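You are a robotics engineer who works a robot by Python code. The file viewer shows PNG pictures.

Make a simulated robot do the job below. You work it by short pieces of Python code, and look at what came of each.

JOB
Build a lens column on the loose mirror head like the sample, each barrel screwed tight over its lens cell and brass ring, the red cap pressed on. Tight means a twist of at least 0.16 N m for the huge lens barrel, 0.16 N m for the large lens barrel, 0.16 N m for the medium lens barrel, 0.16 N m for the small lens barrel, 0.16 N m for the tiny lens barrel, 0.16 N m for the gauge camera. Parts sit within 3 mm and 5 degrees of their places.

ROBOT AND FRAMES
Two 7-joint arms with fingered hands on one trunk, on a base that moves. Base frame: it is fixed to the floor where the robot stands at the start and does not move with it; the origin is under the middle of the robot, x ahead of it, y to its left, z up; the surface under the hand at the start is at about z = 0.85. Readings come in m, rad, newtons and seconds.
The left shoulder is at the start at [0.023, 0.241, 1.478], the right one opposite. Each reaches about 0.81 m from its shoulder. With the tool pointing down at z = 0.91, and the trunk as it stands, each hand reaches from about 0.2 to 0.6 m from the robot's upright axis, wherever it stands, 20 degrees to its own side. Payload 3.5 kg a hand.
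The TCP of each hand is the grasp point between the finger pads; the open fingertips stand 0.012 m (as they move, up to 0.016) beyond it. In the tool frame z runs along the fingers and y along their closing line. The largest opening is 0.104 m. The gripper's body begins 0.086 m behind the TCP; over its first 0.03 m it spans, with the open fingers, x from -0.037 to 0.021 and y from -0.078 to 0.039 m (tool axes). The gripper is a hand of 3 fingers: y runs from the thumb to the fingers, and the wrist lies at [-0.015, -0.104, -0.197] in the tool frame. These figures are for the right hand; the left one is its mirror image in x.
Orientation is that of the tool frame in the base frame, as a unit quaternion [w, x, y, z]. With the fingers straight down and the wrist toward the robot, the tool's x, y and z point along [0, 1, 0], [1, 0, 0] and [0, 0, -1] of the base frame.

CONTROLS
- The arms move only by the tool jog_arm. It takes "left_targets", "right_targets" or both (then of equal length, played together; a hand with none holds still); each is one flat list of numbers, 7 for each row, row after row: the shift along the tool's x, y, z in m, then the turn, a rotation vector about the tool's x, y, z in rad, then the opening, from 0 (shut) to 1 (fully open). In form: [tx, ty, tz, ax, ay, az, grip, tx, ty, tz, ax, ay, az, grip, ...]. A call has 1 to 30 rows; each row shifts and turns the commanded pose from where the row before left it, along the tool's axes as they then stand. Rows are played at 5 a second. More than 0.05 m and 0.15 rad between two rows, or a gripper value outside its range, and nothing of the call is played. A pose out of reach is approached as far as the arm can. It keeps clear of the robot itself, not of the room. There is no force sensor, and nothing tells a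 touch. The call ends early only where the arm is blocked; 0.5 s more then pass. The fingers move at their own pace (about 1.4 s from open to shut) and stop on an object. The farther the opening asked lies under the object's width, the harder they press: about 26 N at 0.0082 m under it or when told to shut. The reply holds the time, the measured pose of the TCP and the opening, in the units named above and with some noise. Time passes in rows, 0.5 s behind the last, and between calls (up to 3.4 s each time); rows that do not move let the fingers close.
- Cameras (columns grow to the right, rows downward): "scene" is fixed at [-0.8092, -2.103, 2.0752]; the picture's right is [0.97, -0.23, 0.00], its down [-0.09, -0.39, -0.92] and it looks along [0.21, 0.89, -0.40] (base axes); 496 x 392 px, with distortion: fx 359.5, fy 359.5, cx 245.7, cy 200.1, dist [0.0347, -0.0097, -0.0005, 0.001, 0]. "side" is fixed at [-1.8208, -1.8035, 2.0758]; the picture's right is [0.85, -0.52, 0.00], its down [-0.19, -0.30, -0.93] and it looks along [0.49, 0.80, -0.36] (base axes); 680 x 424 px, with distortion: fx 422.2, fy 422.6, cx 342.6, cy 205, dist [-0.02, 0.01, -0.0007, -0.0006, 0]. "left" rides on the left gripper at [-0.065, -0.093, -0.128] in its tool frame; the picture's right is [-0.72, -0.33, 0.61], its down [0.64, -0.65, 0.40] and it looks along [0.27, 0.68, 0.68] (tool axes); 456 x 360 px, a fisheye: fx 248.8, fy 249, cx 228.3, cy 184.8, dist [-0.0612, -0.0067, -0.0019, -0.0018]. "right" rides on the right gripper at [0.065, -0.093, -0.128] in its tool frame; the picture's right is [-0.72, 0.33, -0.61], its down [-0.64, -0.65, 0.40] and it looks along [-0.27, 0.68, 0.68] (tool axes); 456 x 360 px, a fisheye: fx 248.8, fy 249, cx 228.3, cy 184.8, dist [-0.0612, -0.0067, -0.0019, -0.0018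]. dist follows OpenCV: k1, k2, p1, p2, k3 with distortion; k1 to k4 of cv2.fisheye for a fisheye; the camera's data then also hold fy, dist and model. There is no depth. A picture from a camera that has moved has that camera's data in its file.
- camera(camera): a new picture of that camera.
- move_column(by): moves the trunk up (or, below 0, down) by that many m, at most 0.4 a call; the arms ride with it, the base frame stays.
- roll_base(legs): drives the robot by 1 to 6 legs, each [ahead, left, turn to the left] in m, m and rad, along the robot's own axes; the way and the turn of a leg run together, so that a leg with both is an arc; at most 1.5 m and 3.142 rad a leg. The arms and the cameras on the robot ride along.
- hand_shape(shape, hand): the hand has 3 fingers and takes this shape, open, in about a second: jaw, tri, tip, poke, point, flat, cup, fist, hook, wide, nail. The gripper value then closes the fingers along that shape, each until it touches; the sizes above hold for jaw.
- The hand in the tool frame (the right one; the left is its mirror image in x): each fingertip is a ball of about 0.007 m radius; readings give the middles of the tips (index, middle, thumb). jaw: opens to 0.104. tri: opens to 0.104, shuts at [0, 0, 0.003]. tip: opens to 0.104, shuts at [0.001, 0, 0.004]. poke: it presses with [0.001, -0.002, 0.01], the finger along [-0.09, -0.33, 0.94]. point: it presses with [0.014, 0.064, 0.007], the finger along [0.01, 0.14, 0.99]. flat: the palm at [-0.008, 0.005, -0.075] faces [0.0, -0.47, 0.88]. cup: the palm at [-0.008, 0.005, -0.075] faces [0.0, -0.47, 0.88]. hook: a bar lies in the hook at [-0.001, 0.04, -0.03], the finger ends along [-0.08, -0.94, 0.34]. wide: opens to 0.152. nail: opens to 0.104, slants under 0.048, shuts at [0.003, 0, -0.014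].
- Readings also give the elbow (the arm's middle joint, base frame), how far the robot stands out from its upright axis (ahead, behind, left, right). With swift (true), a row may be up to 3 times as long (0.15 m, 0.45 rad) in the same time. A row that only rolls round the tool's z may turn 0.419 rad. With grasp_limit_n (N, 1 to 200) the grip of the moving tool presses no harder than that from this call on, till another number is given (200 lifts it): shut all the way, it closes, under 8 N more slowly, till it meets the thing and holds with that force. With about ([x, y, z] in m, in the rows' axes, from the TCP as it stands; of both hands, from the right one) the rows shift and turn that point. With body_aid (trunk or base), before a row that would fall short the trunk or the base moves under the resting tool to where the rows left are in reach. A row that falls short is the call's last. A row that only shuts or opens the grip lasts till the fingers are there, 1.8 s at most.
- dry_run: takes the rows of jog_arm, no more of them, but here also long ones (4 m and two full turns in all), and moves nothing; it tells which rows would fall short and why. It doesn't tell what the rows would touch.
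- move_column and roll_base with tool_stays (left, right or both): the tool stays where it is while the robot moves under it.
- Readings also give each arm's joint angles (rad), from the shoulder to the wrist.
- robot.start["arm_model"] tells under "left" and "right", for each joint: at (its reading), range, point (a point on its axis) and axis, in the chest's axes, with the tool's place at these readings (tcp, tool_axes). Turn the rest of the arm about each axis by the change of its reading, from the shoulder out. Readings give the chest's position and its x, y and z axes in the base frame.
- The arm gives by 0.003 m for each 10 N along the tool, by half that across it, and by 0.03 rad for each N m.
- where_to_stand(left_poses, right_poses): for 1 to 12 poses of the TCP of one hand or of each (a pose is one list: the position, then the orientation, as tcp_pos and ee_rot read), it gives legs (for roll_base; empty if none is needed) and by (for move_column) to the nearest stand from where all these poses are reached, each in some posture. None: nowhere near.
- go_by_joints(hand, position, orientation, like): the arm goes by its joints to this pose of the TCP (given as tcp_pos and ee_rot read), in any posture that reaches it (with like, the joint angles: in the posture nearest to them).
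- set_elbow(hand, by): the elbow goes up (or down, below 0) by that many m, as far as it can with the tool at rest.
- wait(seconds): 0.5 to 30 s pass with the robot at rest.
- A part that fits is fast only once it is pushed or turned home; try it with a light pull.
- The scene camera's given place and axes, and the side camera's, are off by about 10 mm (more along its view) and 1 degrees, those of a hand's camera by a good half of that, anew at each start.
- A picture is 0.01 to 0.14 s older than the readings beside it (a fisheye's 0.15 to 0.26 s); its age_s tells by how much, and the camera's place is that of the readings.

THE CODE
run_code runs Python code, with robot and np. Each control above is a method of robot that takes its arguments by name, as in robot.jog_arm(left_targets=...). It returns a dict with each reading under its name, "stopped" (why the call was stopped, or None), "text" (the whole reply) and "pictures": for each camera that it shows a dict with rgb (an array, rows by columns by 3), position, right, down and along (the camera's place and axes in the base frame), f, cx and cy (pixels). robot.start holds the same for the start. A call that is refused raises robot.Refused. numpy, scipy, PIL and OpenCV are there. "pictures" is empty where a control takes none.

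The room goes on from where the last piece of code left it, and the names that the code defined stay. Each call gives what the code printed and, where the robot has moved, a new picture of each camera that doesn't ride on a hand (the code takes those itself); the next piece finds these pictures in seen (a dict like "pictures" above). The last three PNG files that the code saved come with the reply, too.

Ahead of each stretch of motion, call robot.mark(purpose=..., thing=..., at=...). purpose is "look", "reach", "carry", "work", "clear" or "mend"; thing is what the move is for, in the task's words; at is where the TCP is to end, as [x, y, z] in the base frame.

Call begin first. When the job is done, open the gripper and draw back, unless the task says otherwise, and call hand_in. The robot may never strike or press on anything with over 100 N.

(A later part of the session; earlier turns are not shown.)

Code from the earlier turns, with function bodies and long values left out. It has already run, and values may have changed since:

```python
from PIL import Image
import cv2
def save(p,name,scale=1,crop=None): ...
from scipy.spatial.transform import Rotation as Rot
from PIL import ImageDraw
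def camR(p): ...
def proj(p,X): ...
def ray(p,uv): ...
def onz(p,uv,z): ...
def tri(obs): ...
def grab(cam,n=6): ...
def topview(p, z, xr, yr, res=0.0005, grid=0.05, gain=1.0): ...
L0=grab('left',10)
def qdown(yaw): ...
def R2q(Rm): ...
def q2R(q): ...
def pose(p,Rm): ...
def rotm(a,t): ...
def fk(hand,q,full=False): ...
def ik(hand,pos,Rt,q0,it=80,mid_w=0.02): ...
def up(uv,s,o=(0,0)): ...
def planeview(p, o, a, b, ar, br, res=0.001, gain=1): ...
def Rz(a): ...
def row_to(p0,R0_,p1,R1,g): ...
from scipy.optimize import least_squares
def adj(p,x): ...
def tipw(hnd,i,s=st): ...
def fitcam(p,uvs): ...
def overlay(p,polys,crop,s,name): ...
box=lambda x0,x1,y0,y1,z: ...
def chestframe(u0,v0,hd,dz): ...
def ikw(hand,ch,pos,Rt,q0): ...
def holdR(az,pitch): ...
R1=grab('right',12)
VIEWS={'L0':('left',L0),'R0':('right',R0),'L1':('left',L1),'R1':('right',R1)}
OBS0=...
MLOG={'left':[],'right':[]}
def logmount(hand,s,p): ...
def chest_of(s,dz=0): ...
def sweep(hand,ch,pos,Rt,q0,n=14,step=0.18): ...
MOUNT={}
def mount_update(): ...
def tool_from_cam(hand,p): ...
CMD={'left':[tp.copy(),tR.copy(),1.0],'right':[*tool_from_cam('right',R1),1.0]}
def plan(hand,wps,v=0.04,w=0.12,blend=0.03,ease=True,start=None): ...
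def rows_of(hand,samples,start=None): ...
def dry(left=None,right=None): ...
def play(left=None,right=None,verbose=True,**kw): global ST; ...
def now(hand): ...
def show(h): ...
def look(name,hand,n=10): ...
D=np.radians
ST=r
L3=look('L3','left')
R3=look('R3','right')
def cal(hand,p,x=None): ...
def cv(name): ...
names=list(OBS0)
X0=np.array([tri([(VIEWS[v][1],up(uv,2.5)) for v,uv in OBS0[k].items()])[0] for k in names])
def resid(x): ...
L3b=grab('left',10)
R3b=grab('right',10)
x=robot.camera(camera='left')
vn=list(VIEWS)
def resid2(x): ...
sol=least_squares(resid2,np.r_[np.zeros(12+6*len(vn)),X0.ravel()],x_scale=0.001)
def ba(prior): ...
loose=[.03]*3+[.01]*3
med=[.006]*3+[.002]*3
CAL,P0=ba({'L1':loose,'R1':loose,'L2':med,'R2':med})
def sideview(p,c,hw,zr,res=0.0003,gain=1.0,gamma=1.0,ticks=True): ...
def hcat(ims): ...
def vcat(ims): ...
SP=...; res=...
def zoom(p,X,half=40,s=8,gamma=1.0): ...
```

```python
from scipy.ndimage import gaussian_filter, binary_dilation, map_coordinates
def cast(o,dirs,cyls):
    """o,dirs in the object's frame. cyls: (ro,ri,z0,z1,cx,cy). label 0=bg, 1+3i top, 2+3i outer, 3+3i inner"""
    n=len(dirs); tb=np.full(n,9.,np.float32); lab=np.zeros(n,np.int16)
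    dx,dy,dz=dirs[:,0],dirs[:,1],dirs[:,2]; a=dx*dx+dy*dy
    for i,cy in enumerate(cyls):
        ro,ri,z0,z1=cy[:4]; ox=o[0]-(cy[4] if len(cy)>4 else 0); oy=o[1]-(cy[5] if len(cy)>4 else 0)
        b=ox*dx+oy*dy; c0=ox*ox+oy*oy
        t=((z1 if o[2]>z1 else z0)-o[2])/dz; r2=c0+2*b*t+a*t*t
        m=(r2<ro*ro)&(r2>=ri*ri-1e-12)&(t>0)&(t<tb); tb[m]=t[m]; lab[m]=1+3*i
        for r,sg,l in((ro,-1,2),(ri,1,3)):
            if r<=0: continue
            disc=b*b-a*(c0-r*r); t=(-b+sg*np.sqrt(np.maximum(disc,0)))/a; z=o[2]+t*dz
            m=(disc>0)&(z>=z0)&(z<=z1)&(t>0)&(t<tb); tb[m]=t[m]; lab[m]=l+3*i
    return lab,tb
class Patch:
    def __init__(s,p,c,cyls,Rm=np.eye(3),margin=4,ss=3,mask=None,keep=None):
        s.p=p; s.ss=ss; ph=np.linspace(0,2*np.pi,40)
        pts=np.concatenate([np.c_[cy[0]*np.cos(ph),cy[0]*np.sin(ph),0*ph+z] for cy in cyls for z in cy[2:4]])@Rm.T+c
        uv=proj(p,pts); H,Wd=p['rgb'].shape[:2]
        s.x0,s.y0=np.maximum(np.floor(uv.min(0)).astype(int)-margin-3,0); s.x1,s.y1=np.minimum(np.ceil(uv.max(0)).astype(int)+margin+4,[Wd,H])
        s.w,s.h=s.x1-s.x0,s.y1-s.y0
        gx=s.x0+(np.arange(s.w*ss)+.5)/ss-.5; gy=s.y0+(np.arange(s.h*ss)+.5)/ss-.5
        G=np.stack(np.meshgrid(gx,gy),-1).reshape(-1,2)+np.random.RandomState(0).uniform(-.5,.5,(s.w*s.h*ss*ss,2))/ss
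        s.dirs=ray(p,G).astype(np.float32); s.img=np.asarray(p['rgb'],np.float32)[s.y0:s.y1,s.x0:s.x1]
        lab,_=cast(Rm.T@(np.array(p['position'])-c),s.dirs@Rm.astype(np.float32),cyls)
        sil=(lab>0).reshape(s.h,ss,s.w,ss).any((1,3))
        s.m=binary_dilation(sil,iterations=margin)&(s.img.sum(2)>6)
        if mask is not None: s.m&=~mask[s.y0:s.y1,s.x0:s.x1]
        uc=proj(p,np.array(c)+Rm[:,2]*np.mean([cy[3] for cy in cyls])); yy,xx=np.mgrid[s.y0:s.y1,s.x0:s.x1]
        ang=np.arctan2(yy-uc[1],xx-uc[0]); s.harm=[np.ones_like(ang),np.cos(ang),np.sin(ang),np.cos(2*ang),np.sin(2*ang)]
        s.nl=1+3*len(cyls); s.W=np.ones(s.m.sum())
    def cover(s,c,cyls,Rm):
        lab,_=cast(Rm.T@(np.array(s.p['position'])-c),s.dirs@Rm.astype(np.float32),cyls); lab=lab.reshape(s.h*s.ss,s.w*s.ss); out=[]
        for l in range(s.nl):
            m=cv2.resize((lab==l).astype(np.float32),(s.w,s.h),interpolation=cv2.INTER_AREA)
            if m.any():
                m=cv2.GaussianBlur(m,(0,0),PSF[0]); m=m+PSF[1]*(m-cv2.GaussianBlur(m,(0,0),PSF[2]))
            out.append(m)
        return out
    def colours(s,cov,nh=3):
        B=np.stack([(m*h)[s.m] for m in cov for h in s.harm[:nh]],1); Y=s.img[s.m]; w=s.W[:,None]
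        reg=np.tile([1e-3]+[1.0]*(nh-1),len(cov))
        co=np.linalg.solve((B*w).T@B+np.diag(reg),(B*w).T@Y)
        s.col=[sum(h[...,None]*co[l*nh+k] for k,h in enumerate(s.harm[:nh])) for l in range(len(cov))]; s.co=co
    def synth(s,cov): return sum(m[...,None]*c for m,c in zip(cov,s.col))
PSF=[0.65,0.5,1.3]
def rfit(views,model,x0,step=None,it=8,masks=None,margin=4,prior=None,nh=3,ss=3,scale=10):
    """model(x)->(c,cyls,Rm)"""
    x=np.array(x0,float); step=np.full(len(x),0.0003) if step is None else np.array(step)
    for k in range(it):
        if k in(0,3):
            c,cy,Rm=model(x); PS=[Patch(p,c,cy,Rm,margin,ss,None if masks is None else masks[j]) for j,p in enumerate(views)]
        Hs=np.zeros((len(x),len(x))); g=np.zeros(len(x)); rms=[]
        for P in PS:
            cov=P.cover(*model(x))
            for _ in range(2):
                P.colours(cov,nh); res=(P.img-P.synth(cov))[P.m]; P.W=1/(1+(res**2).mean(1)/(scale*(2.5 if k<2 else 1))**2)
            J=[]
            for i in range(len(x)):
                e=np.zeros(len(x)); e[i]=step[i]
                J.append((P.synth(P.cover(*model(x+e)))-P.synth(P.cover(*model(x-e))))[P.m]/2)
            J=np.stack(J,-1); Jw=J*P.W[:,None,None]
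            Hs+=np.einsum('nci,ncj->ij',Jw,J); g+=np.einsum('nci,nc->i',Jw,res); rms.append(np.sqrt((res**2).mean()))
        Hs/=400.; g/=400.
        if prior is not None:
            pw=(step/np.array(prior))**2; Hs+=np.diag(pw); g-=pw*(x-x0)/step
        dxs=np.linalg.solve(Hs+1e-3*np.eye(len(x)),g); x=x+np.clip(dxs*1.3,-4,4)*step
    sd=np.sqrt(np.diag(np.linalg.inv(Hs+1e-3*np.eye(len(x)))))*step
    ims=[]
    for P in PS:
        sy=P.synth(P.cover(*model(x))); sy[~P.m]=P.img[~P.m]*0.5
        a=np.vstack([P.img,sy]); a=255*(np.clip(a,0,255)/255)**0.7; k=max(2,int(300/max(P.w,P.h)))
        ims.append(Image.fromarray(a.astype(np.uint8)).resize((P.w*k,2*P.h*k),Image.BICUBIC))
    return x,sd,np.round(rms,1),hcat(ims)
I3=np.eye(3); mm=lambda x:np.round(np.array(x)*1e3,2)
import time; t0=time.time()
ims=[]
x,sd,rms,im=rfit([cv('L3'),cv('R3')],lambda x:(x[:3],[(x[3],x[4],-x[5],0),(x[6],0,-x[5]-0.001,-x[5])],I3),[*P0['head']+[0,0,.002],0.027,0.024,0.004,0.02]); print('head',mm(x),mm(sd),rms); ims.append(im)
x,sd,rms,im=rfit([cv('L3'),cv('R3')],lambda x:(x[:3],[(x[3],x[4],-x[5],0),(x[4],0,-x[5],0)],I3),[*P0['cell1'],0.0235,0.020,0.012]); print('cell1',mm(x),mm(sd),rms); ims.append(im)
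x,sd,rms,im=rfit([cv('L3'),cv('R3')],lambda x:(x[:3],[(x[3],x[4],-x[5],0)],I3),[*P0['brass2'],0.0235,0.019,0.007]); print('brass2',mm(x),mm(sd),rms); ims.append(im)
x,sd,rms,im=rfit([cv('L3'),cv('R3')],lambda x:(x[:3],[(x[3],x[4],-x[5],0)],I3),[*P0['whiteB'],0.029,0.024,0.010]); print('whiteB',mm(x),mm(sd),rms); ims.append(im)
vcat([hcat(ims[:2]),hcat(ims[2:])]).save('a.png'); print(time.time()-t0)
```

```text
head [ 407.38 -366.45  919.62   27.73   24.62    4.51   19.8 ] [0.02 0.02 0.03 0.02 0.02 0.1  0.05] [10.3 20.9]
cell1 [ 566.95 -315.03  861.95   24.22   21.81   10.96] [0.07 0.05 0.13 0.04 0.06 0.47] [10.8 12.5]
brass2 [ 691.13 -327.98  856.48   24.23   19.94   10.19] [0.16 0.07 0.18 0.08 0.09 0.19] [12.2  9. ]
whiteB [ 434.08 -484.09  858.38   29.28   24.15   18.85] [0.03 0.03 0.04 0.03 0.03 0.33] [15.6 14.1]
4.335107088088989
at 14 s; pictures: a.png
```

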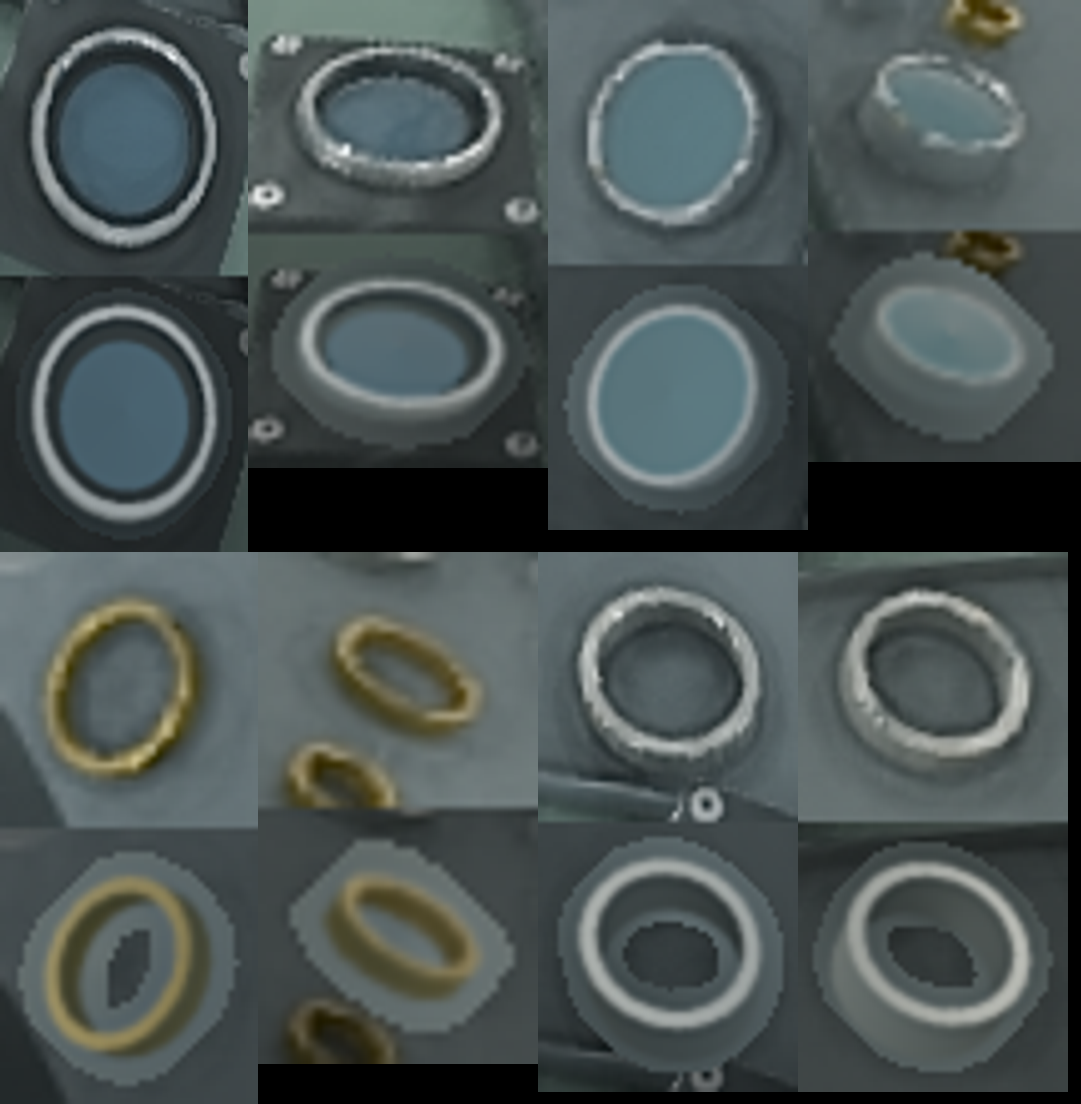

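```python
ims=[]; FIT={}
for k,n,vs in[('bar1',0,['R3','L3']),('bar2',1,['R3']),('bar3',2,['R3']),('bar4',3,['R3','L3']),('bar5',4,['R3'])]:
    d=0.0038*n; P=P0[k]+[0,0,.002]
    x,sd,rms,im=rfit([cv(v) for v in vs],lambda x:(x[:3],[(x[3],x[4],-x[5],0),(x[6],x[4]-0.002,-x[7],-x[5]),(x[8],x[4]-0.002,-x[9],-x[7])],I3),[*P,0.024-d,0.021-d,0.0045,0.027-d,0.018,0.031-d,0.040],prior=[.003,.003,.003 if len(vs)>1 else 1e-5]+[.002]*7); print(k,mm(x),rms); ims.append(im); FIT[k]=x
vcat([hcat(ims[:3]),hcat(ims[3:])]).save('a.png'); ims=[]
for k,n,vs in[('cell2',1,['R3','L0','R0']),('cell3',2,['R3','L0','R0']),('cell4',3,['R3','L0','R0']),('cell5',4,['R3','L0','R0'])]:
    d=0.0038*n
    x,sd,rms,im=rfit([cv(v) for v in vs],lambda x:(x[:3],[(x[3],x[4],-0.013,0),(x[4],0,-0.013,0)],I3),[*P0[k],0.0242-d,0.0218-d]); print(k,mm(x),rms); ims.append(im); FIT[k]=x
vcat([hcat(ims[:2]),hcat(ims[2:])]).save('b.png'); ims=[]
for k,n,vs in[('brass1',0,['R3','L0','R0']),('brass2',1,['R3','L3','L0','R0']),('brass3',2,['L0']),('brass4',3,['R3','L3','L0','R0']),('brass5',4,['R3','L3','L0','R0'])]:
    d=0.0038*n
    x,sd,rms,im=rfit([cv(v) for v in vs],lambda x:(x[:3],[(x[3],x[4],-0.007,0)],I3),[*P0[k][:2],0.8565,0.028-d,0.024-d],prior=[.005,.005,.003 if len(vs)>1 else 1e-5,.003,.003]); print(k,mm(x),rms); ims.append(im); FIT[k]=x
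vcat([hcat(ims[:2]),hcat(ims[2:])]).save('c.png')
```

```text
bar1 [ 369.2  -650.07  887.24   24.14   20.77    4.53   26.85   19.91   31.26
   43.18] [10.6 13.1]
bar2 [ 275.2  -624.66  885.67   20.22   17.25    3.99   23.5    21.15   27.76
   47.88] [15.8]
bar3 [ 296.26 -531.45  887.81   16.16   13.22    5.02   19.12   18.57   23.28
   43.35] [12.5]
bar4 [ 456.36 -592.51  887.51   12.36    9.31    4.47   16.44   18.44   20.28
   39.1 ] [13.3  9.3]
bar5 [ 331.61 -446.96  887.97    8.08    5.68    5.65   11.65   14.99   16.78
   38.63] [12.4]
cell2 [ 835.22 -215.4   860.23   20.74   17.85] [18.6 11.4  7.1]
cell3 [ 754.43 -395.68  861.06   16.88   14.42] [15.5 16.8 12.5]
cell4 [ 819.56 -270.    861.67   12.8     9.6 ] [10.6  7.9  5.1]
cell5 [ 578.31 -242.78  861.76    8.87    6.2 ] [11.3 14.5 11.4]
brass1 [ 802.02 -329.39  856.05   28.85   22.78] [13.  11.9  9.4]
brass2 [ 691.19 -327.92  855.72   25.     19.33] [ 9.5 13.6 15.3 11. ]
brass3 [ 812.11 -404.01  856.5    20.28   16.11] [10.1]
brass4 [ 628.57 -376.58  856.06   16.76   12.27] [12.1 14.  19.3 11.6]
brass5 [ 616.59 -258.68  855.55   12.76    8.44] [11.4 15.5 20.  12.6]
at 14 s; pictures: a.png, b.png
```

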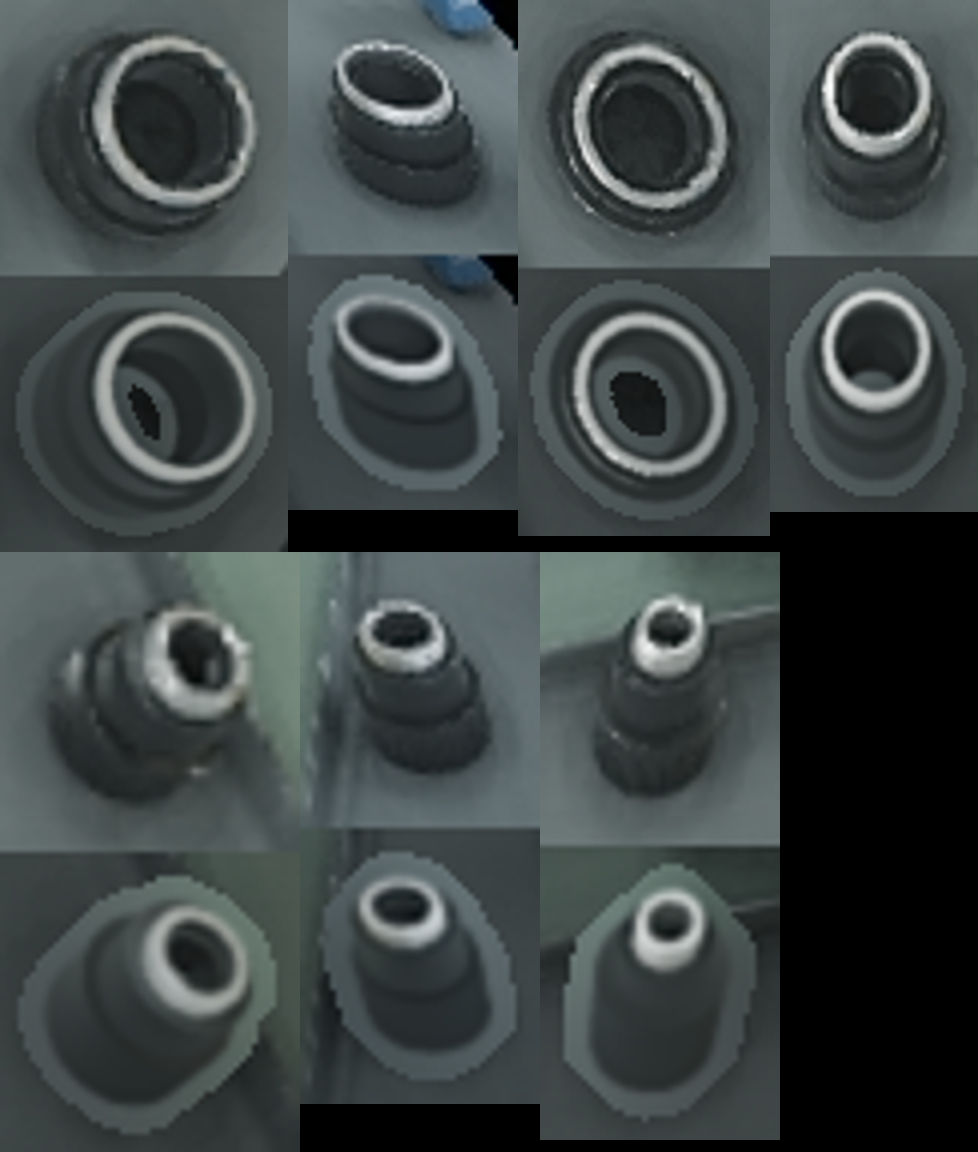

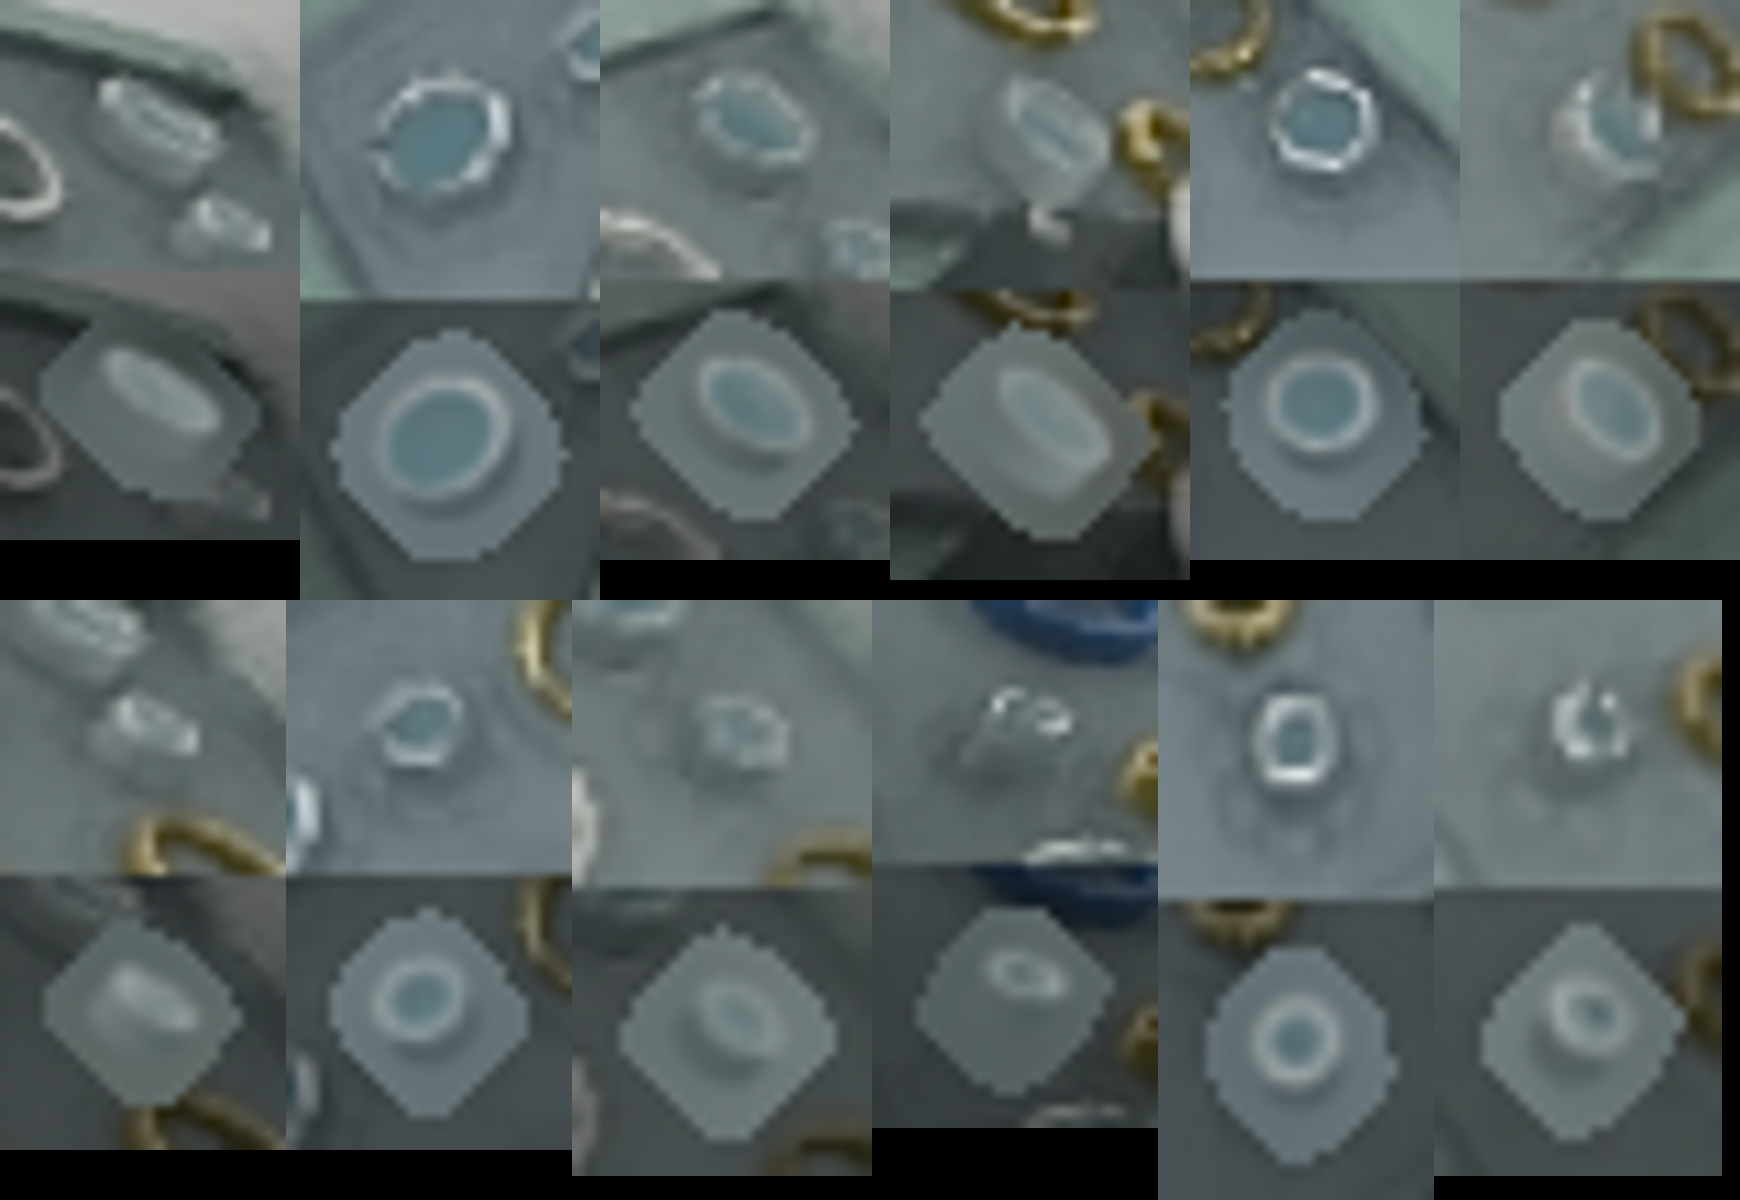

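```python
def draw(p,polys,X,half=40,s=8,gamma=0.7,col=(255,0,0)):
    uv=proj(p,np.array(X)); x0,y0=int(round(uv[0]))-half,int(round(uv[1]))-half
    im=zoom(p,X,half,s,gamma); d=ImageDraw.Draw(im)
    for P in polys:
        u=(proj(p,np.array(P))-[x0,y0]+.5)*s-.5
        for a in u: d.ellipse([a[0]-.8,a[1]-.8,a[0]+.8,a[1]+.8],fill=col)
    return im
def circ(c,r,n=(0,0,1),N=48):
    n=np.array(n,float); n/=np.linalg.norm(n); a=np.cross(n,[1,0.1,0.2]); a/=np.linalg.norm(a); b=np.cross(n,a); t=np.linspace(0,2*np.pi,N,endpoint=False)
    return np.array(c)+r*(np.cos(t)[:,None]*a+np.sin(t)[:,None]*b)
def tips(name):
    hand,p=VIEWS[name]; tp_,Rt=tool_from_cam(hand,p); s=p.get('st',robot.start)
    return [tp_+Rt@np.array(t) for t in s[hand+'_fingertips']]
rows=[]
for v in['L0','R0']:
    T=tips(v); p=cv(v); polys=[circ(t,0.007,t-p['position'],24) for t in T]
    rows.append(hcat([draw(p,polys,(T[0]+T[1])/2,32,9),draw(p,polys,T[2],32,9)]))
vcat(rows).save('a.png')
```

```text
at 14 s; pictures: a.png
```

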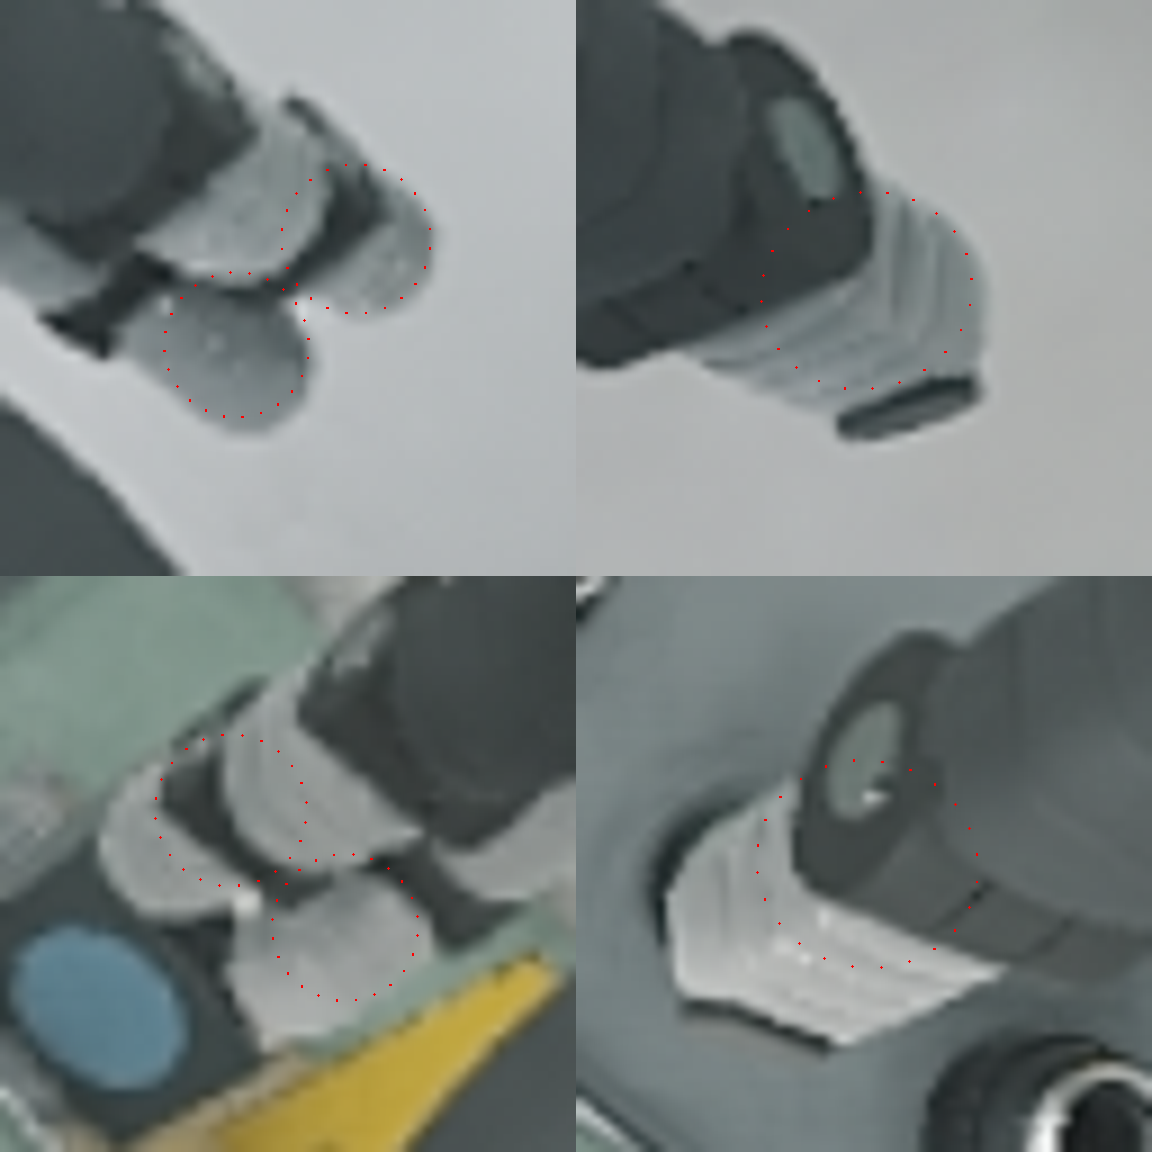

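```python
def cropim(rgb,x0,y0,w,h,s,gamma=0.7,grid=10):
    im=Image.fromarray((255*(np.clip(rgb,0,255)/255)**gamma).astype(np.uint8)).crop((x0,y0,x0+w,y0+h)).resize((w*s,h*s),Image.BICUBIC); d=ImageDraw.Draw(im)
    if grid:
        for x in range(-(-x0//grid)*grid,x0+w,grid):
            c=(x-x0+.5)*s; d.text((c-8,0),str(x),fill=(255,255,0))
            for y in range(-(-y0//grid)*grid,y0+h,grid):
                r=(y-y0+.5)*s; d.ellipse([c-1,r-1,c+1,r+1],fill=(255,0,0))
        for y in range(-(-y0//grid)*grid,y0+h,grid): d.text((0,(y-y0+.5)*s-5),str(y),fill=(255,255,0))
    return im
vcat([hcat([cropim(L0['rgb'],180,145,55,55,10),cropim(L0['rgb'],238,272,55,55,10)]),hcat([cropim(R1['rgb'],225,145,55,55,10),cropim(R1['rgb'],165,272,55,55,10)])]).save('a.png')
vcat([hcat([cropim(L0['rgb'],5,190,26,26,14),cropim(L0['rgb'],46,310,26,26,14)]),hcat([cropim(R1['rgb'],435,202,26,26,14),cropim(R1['rgb'],402,323,26,26,14)])]).save('b.png')
```

```text
at 14 s; pictures: a.png, b.png
```

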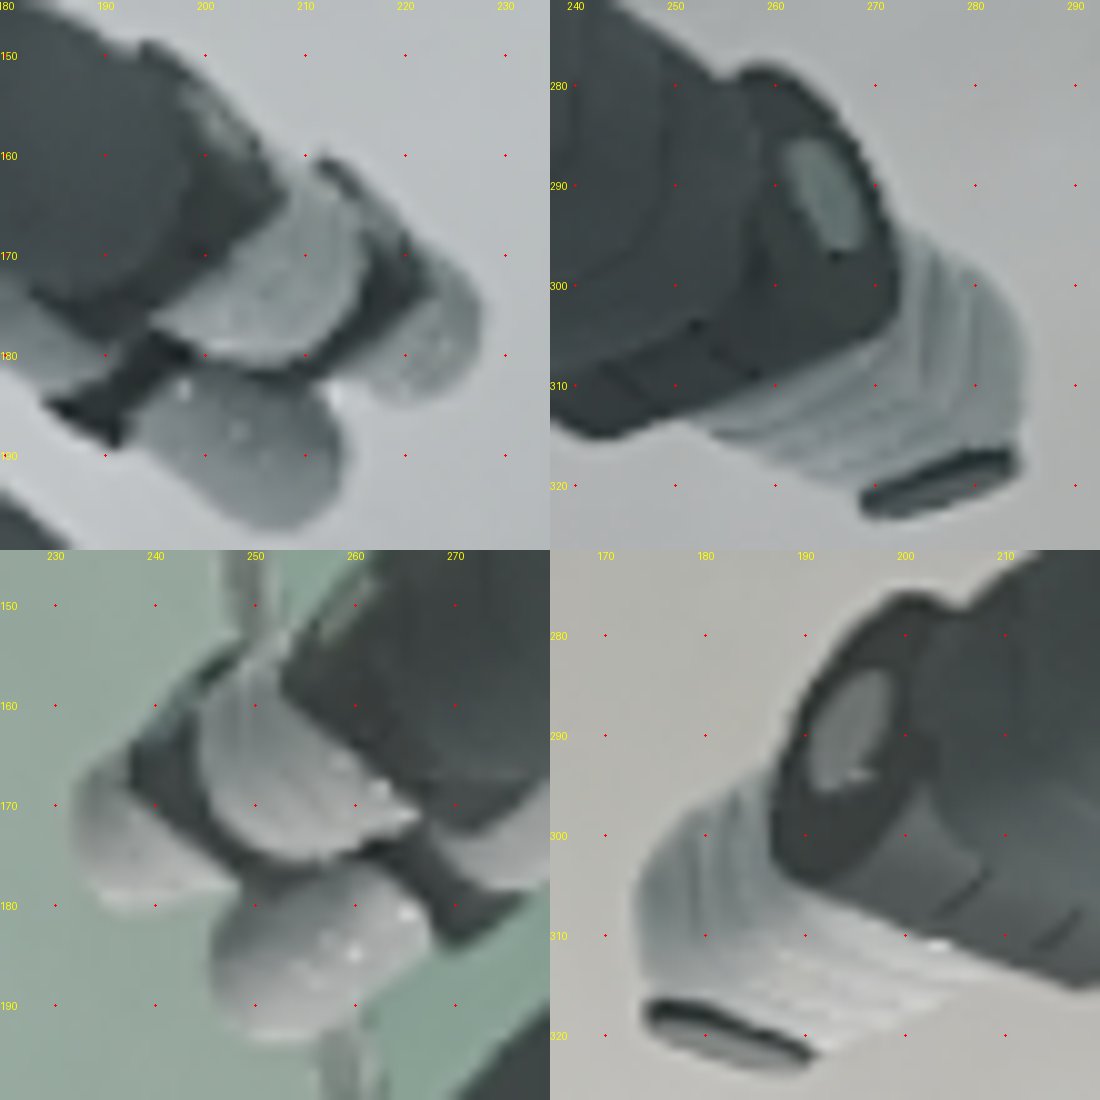

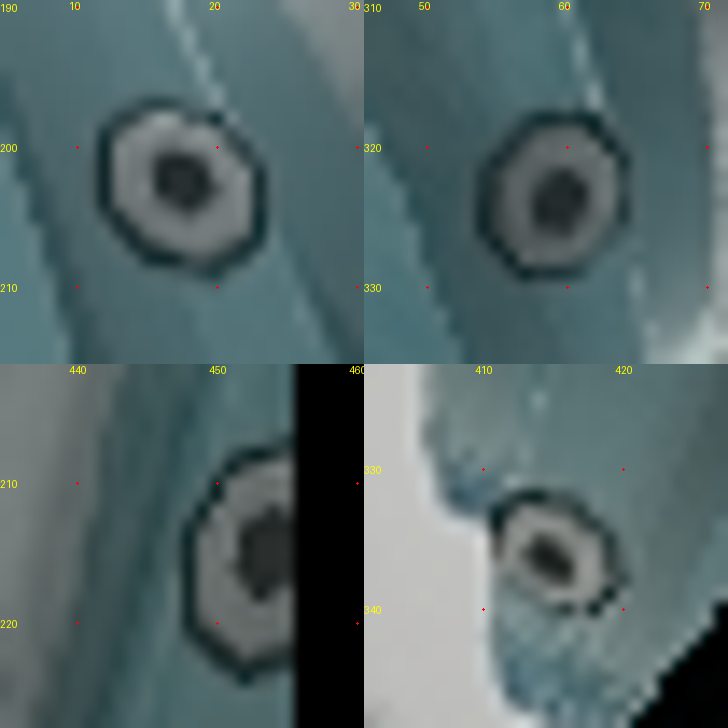

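```python
def toolcam(hand,x=None):
    t,Rc=MOUNT[hand]; p={k:v for k,v in L0.items() if k in('f','fy','cx','cy','dist','model')}
    p['position']=t; p['right'],p['down'],p['along']=Rc; return cal(hand,p,x)
TIPOBS={'left':[(219.6,177.0),(206.1,189.5)],'right':[(239.5,172.7),(253.4,185.6)]}
SYM=[((264.8,291.0),(194.4,289.4),[0.007,-0.06,-0.012]),((276.3,320.0),(182.5,320.0),[0.0,-0.066,0.005])]
for h_ in TIPOBS: print(h_,proj(toolcam(h_,np.zeros(6)),np.array(robot.start[h_+'_fingertips'])))
def ba(prior,sig_tip=0.8):
    vn=[v for v in VIEWS if any(v in OBS0[k] for k in names)]
    pr=np.array([prior.get(v,[.001]*3+[.0004]*3) for v in vn]); nv=6*len(vn); ns=3*len(SYM)
    def f(x):
        c={'left':x[:6],'right':x[6:12]}; dv=x[12:12+nv].reshape(-1,6); Sy=x[12+nv:12+nv+ns].reshape(-1,3); X=x[12+nv+ns:].reshape(-1,3); out=[]
        for j,v in enumerate(vn):
            hand,p=VIEWS[v]; idx=[i for i,k in enumerate(names) if v in OBS0[k]]
            out.append((proj(adj(cal(hand,p,c[hand]),dv[j]),X[idx])-np.array([up(OBS0[names[i]][v],2.5) for i in idx])).ravel()/0.3)
        out.append(np.r_[x[:3]/0.01,x[3:6]/0.005,x[6:9]/0.01,x[9:12]/0.005,(dv/pr).ravel()])
        for (a,b,g),s in zip(SYM,Sy):
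            out.append(np.r_[(proj(toolcam('left',c['left']),s*[-1,1,1])-a)/0.8,(proj(toolcam('right',c['right']),s)-b)/0.8,(s-g)/0.004])
        for h_ in TIPOBS: out.append((proj(toolcam(h_,c[h_]),np.array(robot.start[h_+'_fingertips'][:2]))-TIPOBS[h_]).ravel()/sig_tip)
        return np.concatenate(out)
    X0=np.array([P0[k] for k in names])
    sol=least_squares(f,np.r_[np.zeros(12+nv),np.ravel([s[2] for s in SYM]),X0.ravel()],x_scale=0.001)
    print('cost',sol.cost,len(sol.fun),np.round(sol.fun[-22:],1)); print(np.round(sol.x[:12]*1e3,1)); print(np.round(np.sqrt(np.diag(np.linalg.inv(sol.jac.T@sol.jac)))[:12]*1e3,1))
    for v,d in zip(vn,sol.x[12:12+nv].reshape(-1,6)): print(v,np.round(d*1e3,1))
    return {'left':sol.x[:6],'right':sol.x[6:12]},{k:X for k,X in zip(names,sol.x[12+nv+ns:].reshape(-1,3))}
CAL,P0=ba({'L1':loose,'R1':loose,'L2':med,'R2':med})
for k in names: print(k,np.round(P0[k],4))
```

```text
left [[214.17391181 175.80601407]
 [200.94198867 187.65000946]
 [265.11580014 308.94531172]]
right [[242.42345576 175.33672587]
 [255.09369312 188.038066  ]
 [191.20852944 307.16805409]]
cost 95.48138096909521 362 [ 0.5  0.2  0.3 -0.   0.1  1.8 -0.5 -0.   0.1 -0.1 -0.1 -0.6 -0.4 -0.2
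  0.6  0.3  0.9 -0.8  1.  -0.6 -0.3 -0.6]
[ 2.  -0.7  2.1 -4.9 -1.6 -3.8  1.1  0.3  2.3  1.9  2.3  1.8]
[2.6 2.7 1.6 0.7 0.6 1.9 2.1 2.3 2.2 0.6 0.6 1.9]
L0 [ 0.5  0.5 -0.5 -0.1  0.  -0.2]
R0 [-0.   0.6 -0.3 -0.2 -0.1 -0.3]
L1 [-4.6  6.8 23.8 11.1  3.4  2.8]
R1 [ 5.   0.4 25.4  5.1 -8.2  5.6]
L2 [-5.2  0.2 -3.8  3.5 -1.  -0.4]
R2 [-0.3  8.2 -5.2  1.8  0.1  1.8]
L3 [-0.4 -0.5  0.9  0.3  0.1  0.4]
R3 [ 0.1 -0.3  0.2 -0.2  0.1 -0. ]
blue [ 0.6266 -0.1771  0.8592]
whiteA [ 0.732  -0.2352  0.8591]
cell1 [ 0.5653 -0.315   0.8649]
brass5 [ 0.6147 -0.2584  0.8591]
cell5 [ 0.577  -0.2427  0.8664]
brass1 [ 0.7988 -0.3285  0.859 ]
brass2 [ 0.6878 -0.3267  0.8603]
brass3 [ 0.8132 -0.4029  0.8565]
brass4 [ 0.6268 -0.3758  0.8601]
cell2 [ 0.8309 -0.2134  0.865 ]
cell3 [ 0.7525 -0.3939  0.865 ]
cell4 [ 0.817  -0.2688  0.8654]
whiteB [ 0.4349 -0.4844  0.8604]
bar5 [ 0.3325 -0.4473  0.891 ]
bar2 [ 0.2777 -0.6253  0.8887]
bar1 [ 0.3713 -0.6499  0.8889]
bar3 [ 0.2982 -0.5323  0.8908]
bar4 [ 0.4581 -0.5919  0.8891]
cam [ 0.3123 -0.7509  0.8994]
head [ 0.4083 -0.3667  0.9213]
s1 [ 0.4497 -0.3468  0.9191]
s2 [ 0.4282 -0.4091  0.9194]
s3 [ 0.3654 -0.3878  0.92  ]
s4 [ 0.3869 -0.3251  0.9193]
tscrew [ 0.918  -0.1549  0.8473]
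at 14 s; pictures: none, as the robot has not moved
```

```python
def m_collar(n): 
    d=0.0039*n; return 0.0278-d,0.0247-d
def m_head(): return [(0.0278,0.0247,-0.005,0),(0.0198,0,-0.006,-0.005)]
def m_cell(n): r=0.0242-0.0039*(n-1); return [(r,r-0.0025,-0.014,0),(r-0.0025,0,-0.014,0)]
def m_brass(n): r=0.0280-0.0039*(n-1); return [(r,r-0.004,-0.008,0)]
def m_band(n): r=0.0332-0.0039*(n-1); return [(r,r-0.005,-0.011,0)]
def m_bar(n):
    d=0.0039*(n-1); return [(0.024-d,0.0209-d,-0.0047,0),(0.0272-d,0.0185-d,-0.019,-0.0047),(0.0315-d,0.0185-d,-0.040,-0.019)]
MOD={'head':m_head(),'whiteA':m_band(1),'whiteB':m_band(2),'blue':m_band(3)}
for n in range(1,6): MOD['cell%d'%n]=m_cell(n); MOD['brass%d'%n]=m_brass(n); MOD['bar%d'%n]=m_bar(n)
def locate(k,views,c0,fixz=False,cy=None,**kw):
    cy=cy or MOD[k]
    return rfit([cv(v) if isinstance(v,str) else v for v in views],lambda x:(x[:3],cy,I3),c0,prior=[.01,.01,1e-5 if fixz else .01],**kw)
POS={}
for k,vs,dz in[('head',['L3','R3','R0'],.003),('cell1',['L3','R3','L0','R0'],.001),('bar1',['L3','R3'],.003),('bar4',['L3','R3'],.003),('whiteB',['L3','R3','R0'],.002),('brass2',['L3','R3','L0','R0'],0),('brass4',['L3','R3','L0','R0'],0)]:
    x,sd,rms,im=locate(k,vs,P0[k]+[0,0,dz]); POS[k]=x; print(k,mm(x),rms)
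l2=adj(cv('L2'),np.array([-5.2,0.2,-3.8,3.5,-1.,-0.4])*1e-3); r2=adj(cv('R2'),np.array([-0.3,8.2,-5.2,1.8,0.1,1.8])*1e-3)
topview(cv('L0'),0.858,(0.49,0.90),(-0.46,-0.10),0.0004,gain=1.3).save('a.png')
topview(r2,0.858,(0.18,0.54),(-0.82,-0.38),0.0004,gain=1.3).save('b.png')
topview(cv('L3'),0.858,(0.34,0.72),(-0.50,-0.14),0.0004,gain=1.3).save('c.png')
```

```text
head [ 407.4  -366.7   924.34] [12.4 22.2 16.2]
cell1 [ 565.33 -315.01  865.89] [11.3 13.1 13.3 11.4]
bar1 [ 371.74 -650.18  891.55] [17.  11.1]
bar4 [ 457.74 -592.17  892.14] [13.3 13.7]
whiteB [ 434.72 -483.98  862.97] [18.4 13.4 15.4]
brass2 [ 689.22 -327.18  859.3 ] [12.6  8.9 13.6 11.4]
brass4 [ 627.21 -375.91  859.9 ] [13.8 11.7 18.  11.6]
at 14 s; pictures: a.png, b.png, c.png
```

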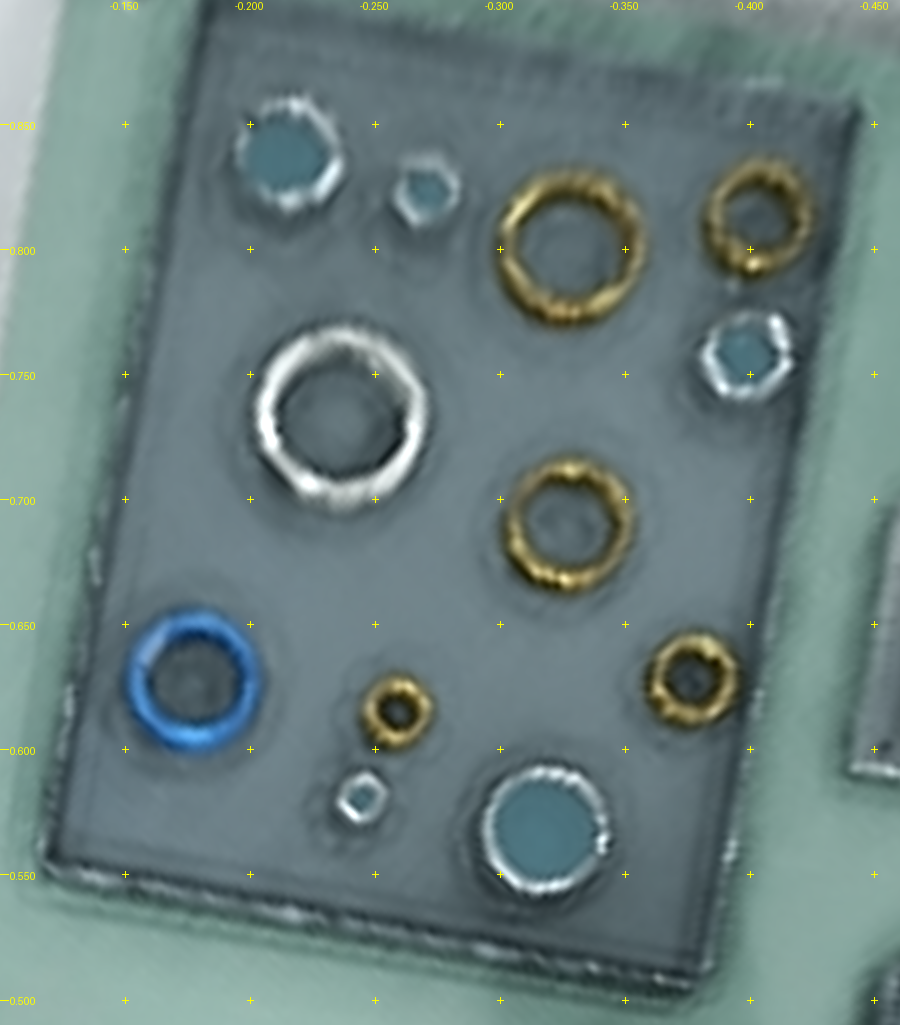

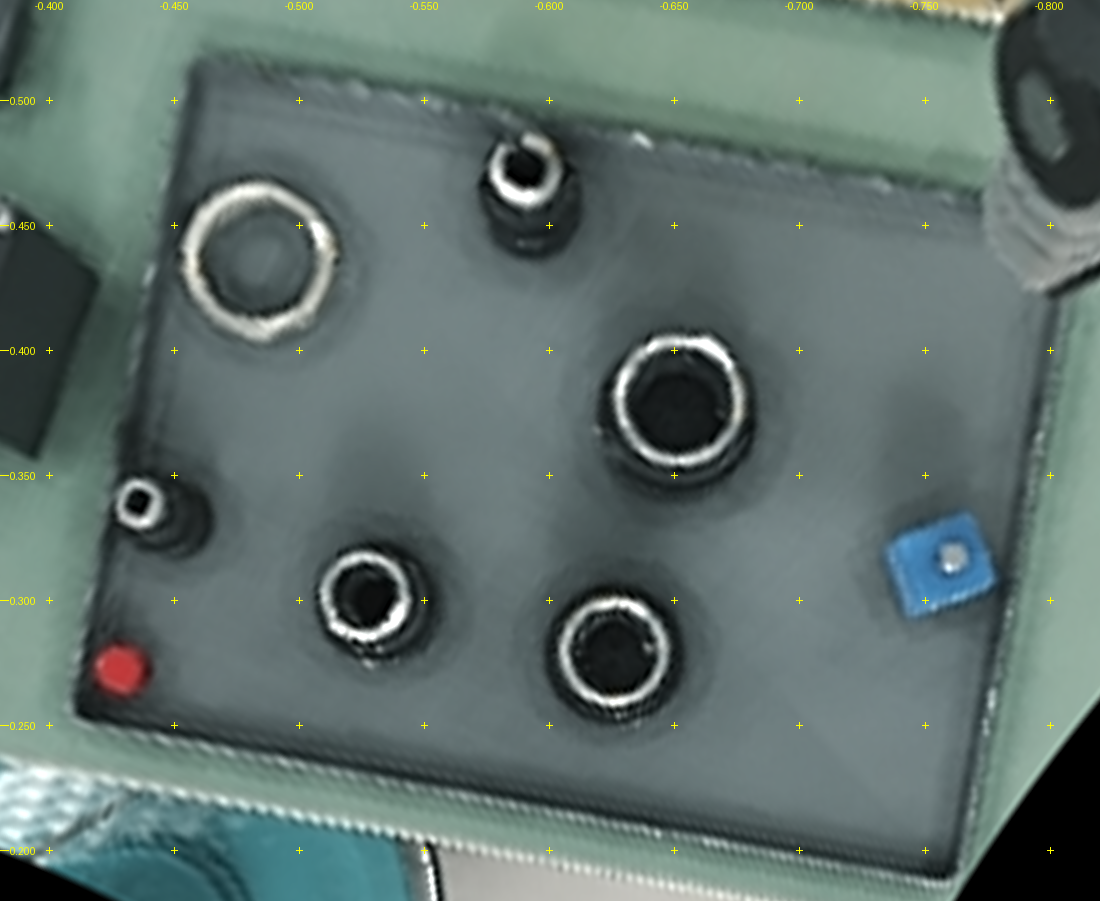

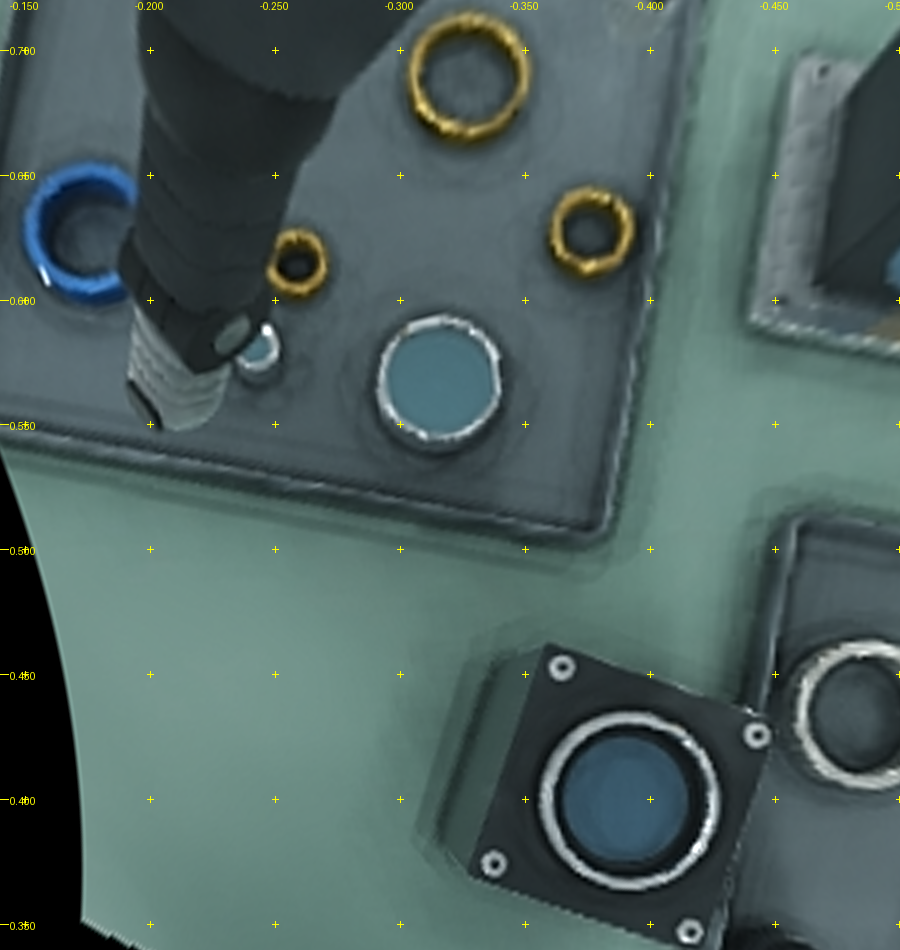

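```python
CMD['left']=[*now('left'),1.0]; CMD['right']=[now('right')[0],qdown(D(20)),0.9]
XO={'left':0.0015,'right':-0.0013}
def over(hand,c,z,yaw):
    Rm=qdown(D(yaw)); p=np.array([c[0],c[1],z])-Rm[:,0]*XO[hand]; return p,Rm
def still(s,n=1): return s+[s[-1]]*n
G=lambda w:min(1.0,w/0.104)
sl=plan('left',[(*over('left',POS['cell1'],0.905,-80),G(0.066))])
sr=plan('right',[(*over('right',POS['bar1'],0.93,20),G(0.083))])
dry(sl,sr)
robot.mark(purpose='reach',thing='huge lens cell and huge lens barrel',at=[0.565,-0.315,0.866])
play(still(sl,2),still(sr,2))
print(ST['left_fingertips'],ST['right_fingertips'],ST['chest position'])
L4=look('L4','left'); R4=look('R4','right')
save(L4,'a.png',2.5); save(R4,'b.png',2.5)
```

```text
dry every row is in reach
dry every row is in reach
left t 16.7 pos [ 0.5656 -0.3137  0.9054] meas-cmd mm [1.7 1.6 0.4] rot mrad [ 2.5 -2.2  2.8] w 0.0665 q [ 0.83  1.32 -1.16  2.13  0.99 -0.71  0.31]
right t 16.7 pos [ 0.371  -0.6481  0.9284] meas-cmd mm [-0.3  0.9 -1.6] rot mrad [ 2.2 -2.1  2. ] w 0.0846 q [ 0.84  0.47 -0.74  1.62  1.09 -1.29 -0.42]
[[-0.0061, 0.0392, 0.0041], [0.0113, 0.0399, 0.0039], [0.0001, -0.041, 0.0031]] [[0.0066, 0.048, 0.0035], [-0.0113, 0.0493, 0.0043], [-0.0002, -0.0497, 0.0029]] [0.1052, -0.2442, 1.249]
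at 17 s; pictures: scene, side, a.png, b.png
```

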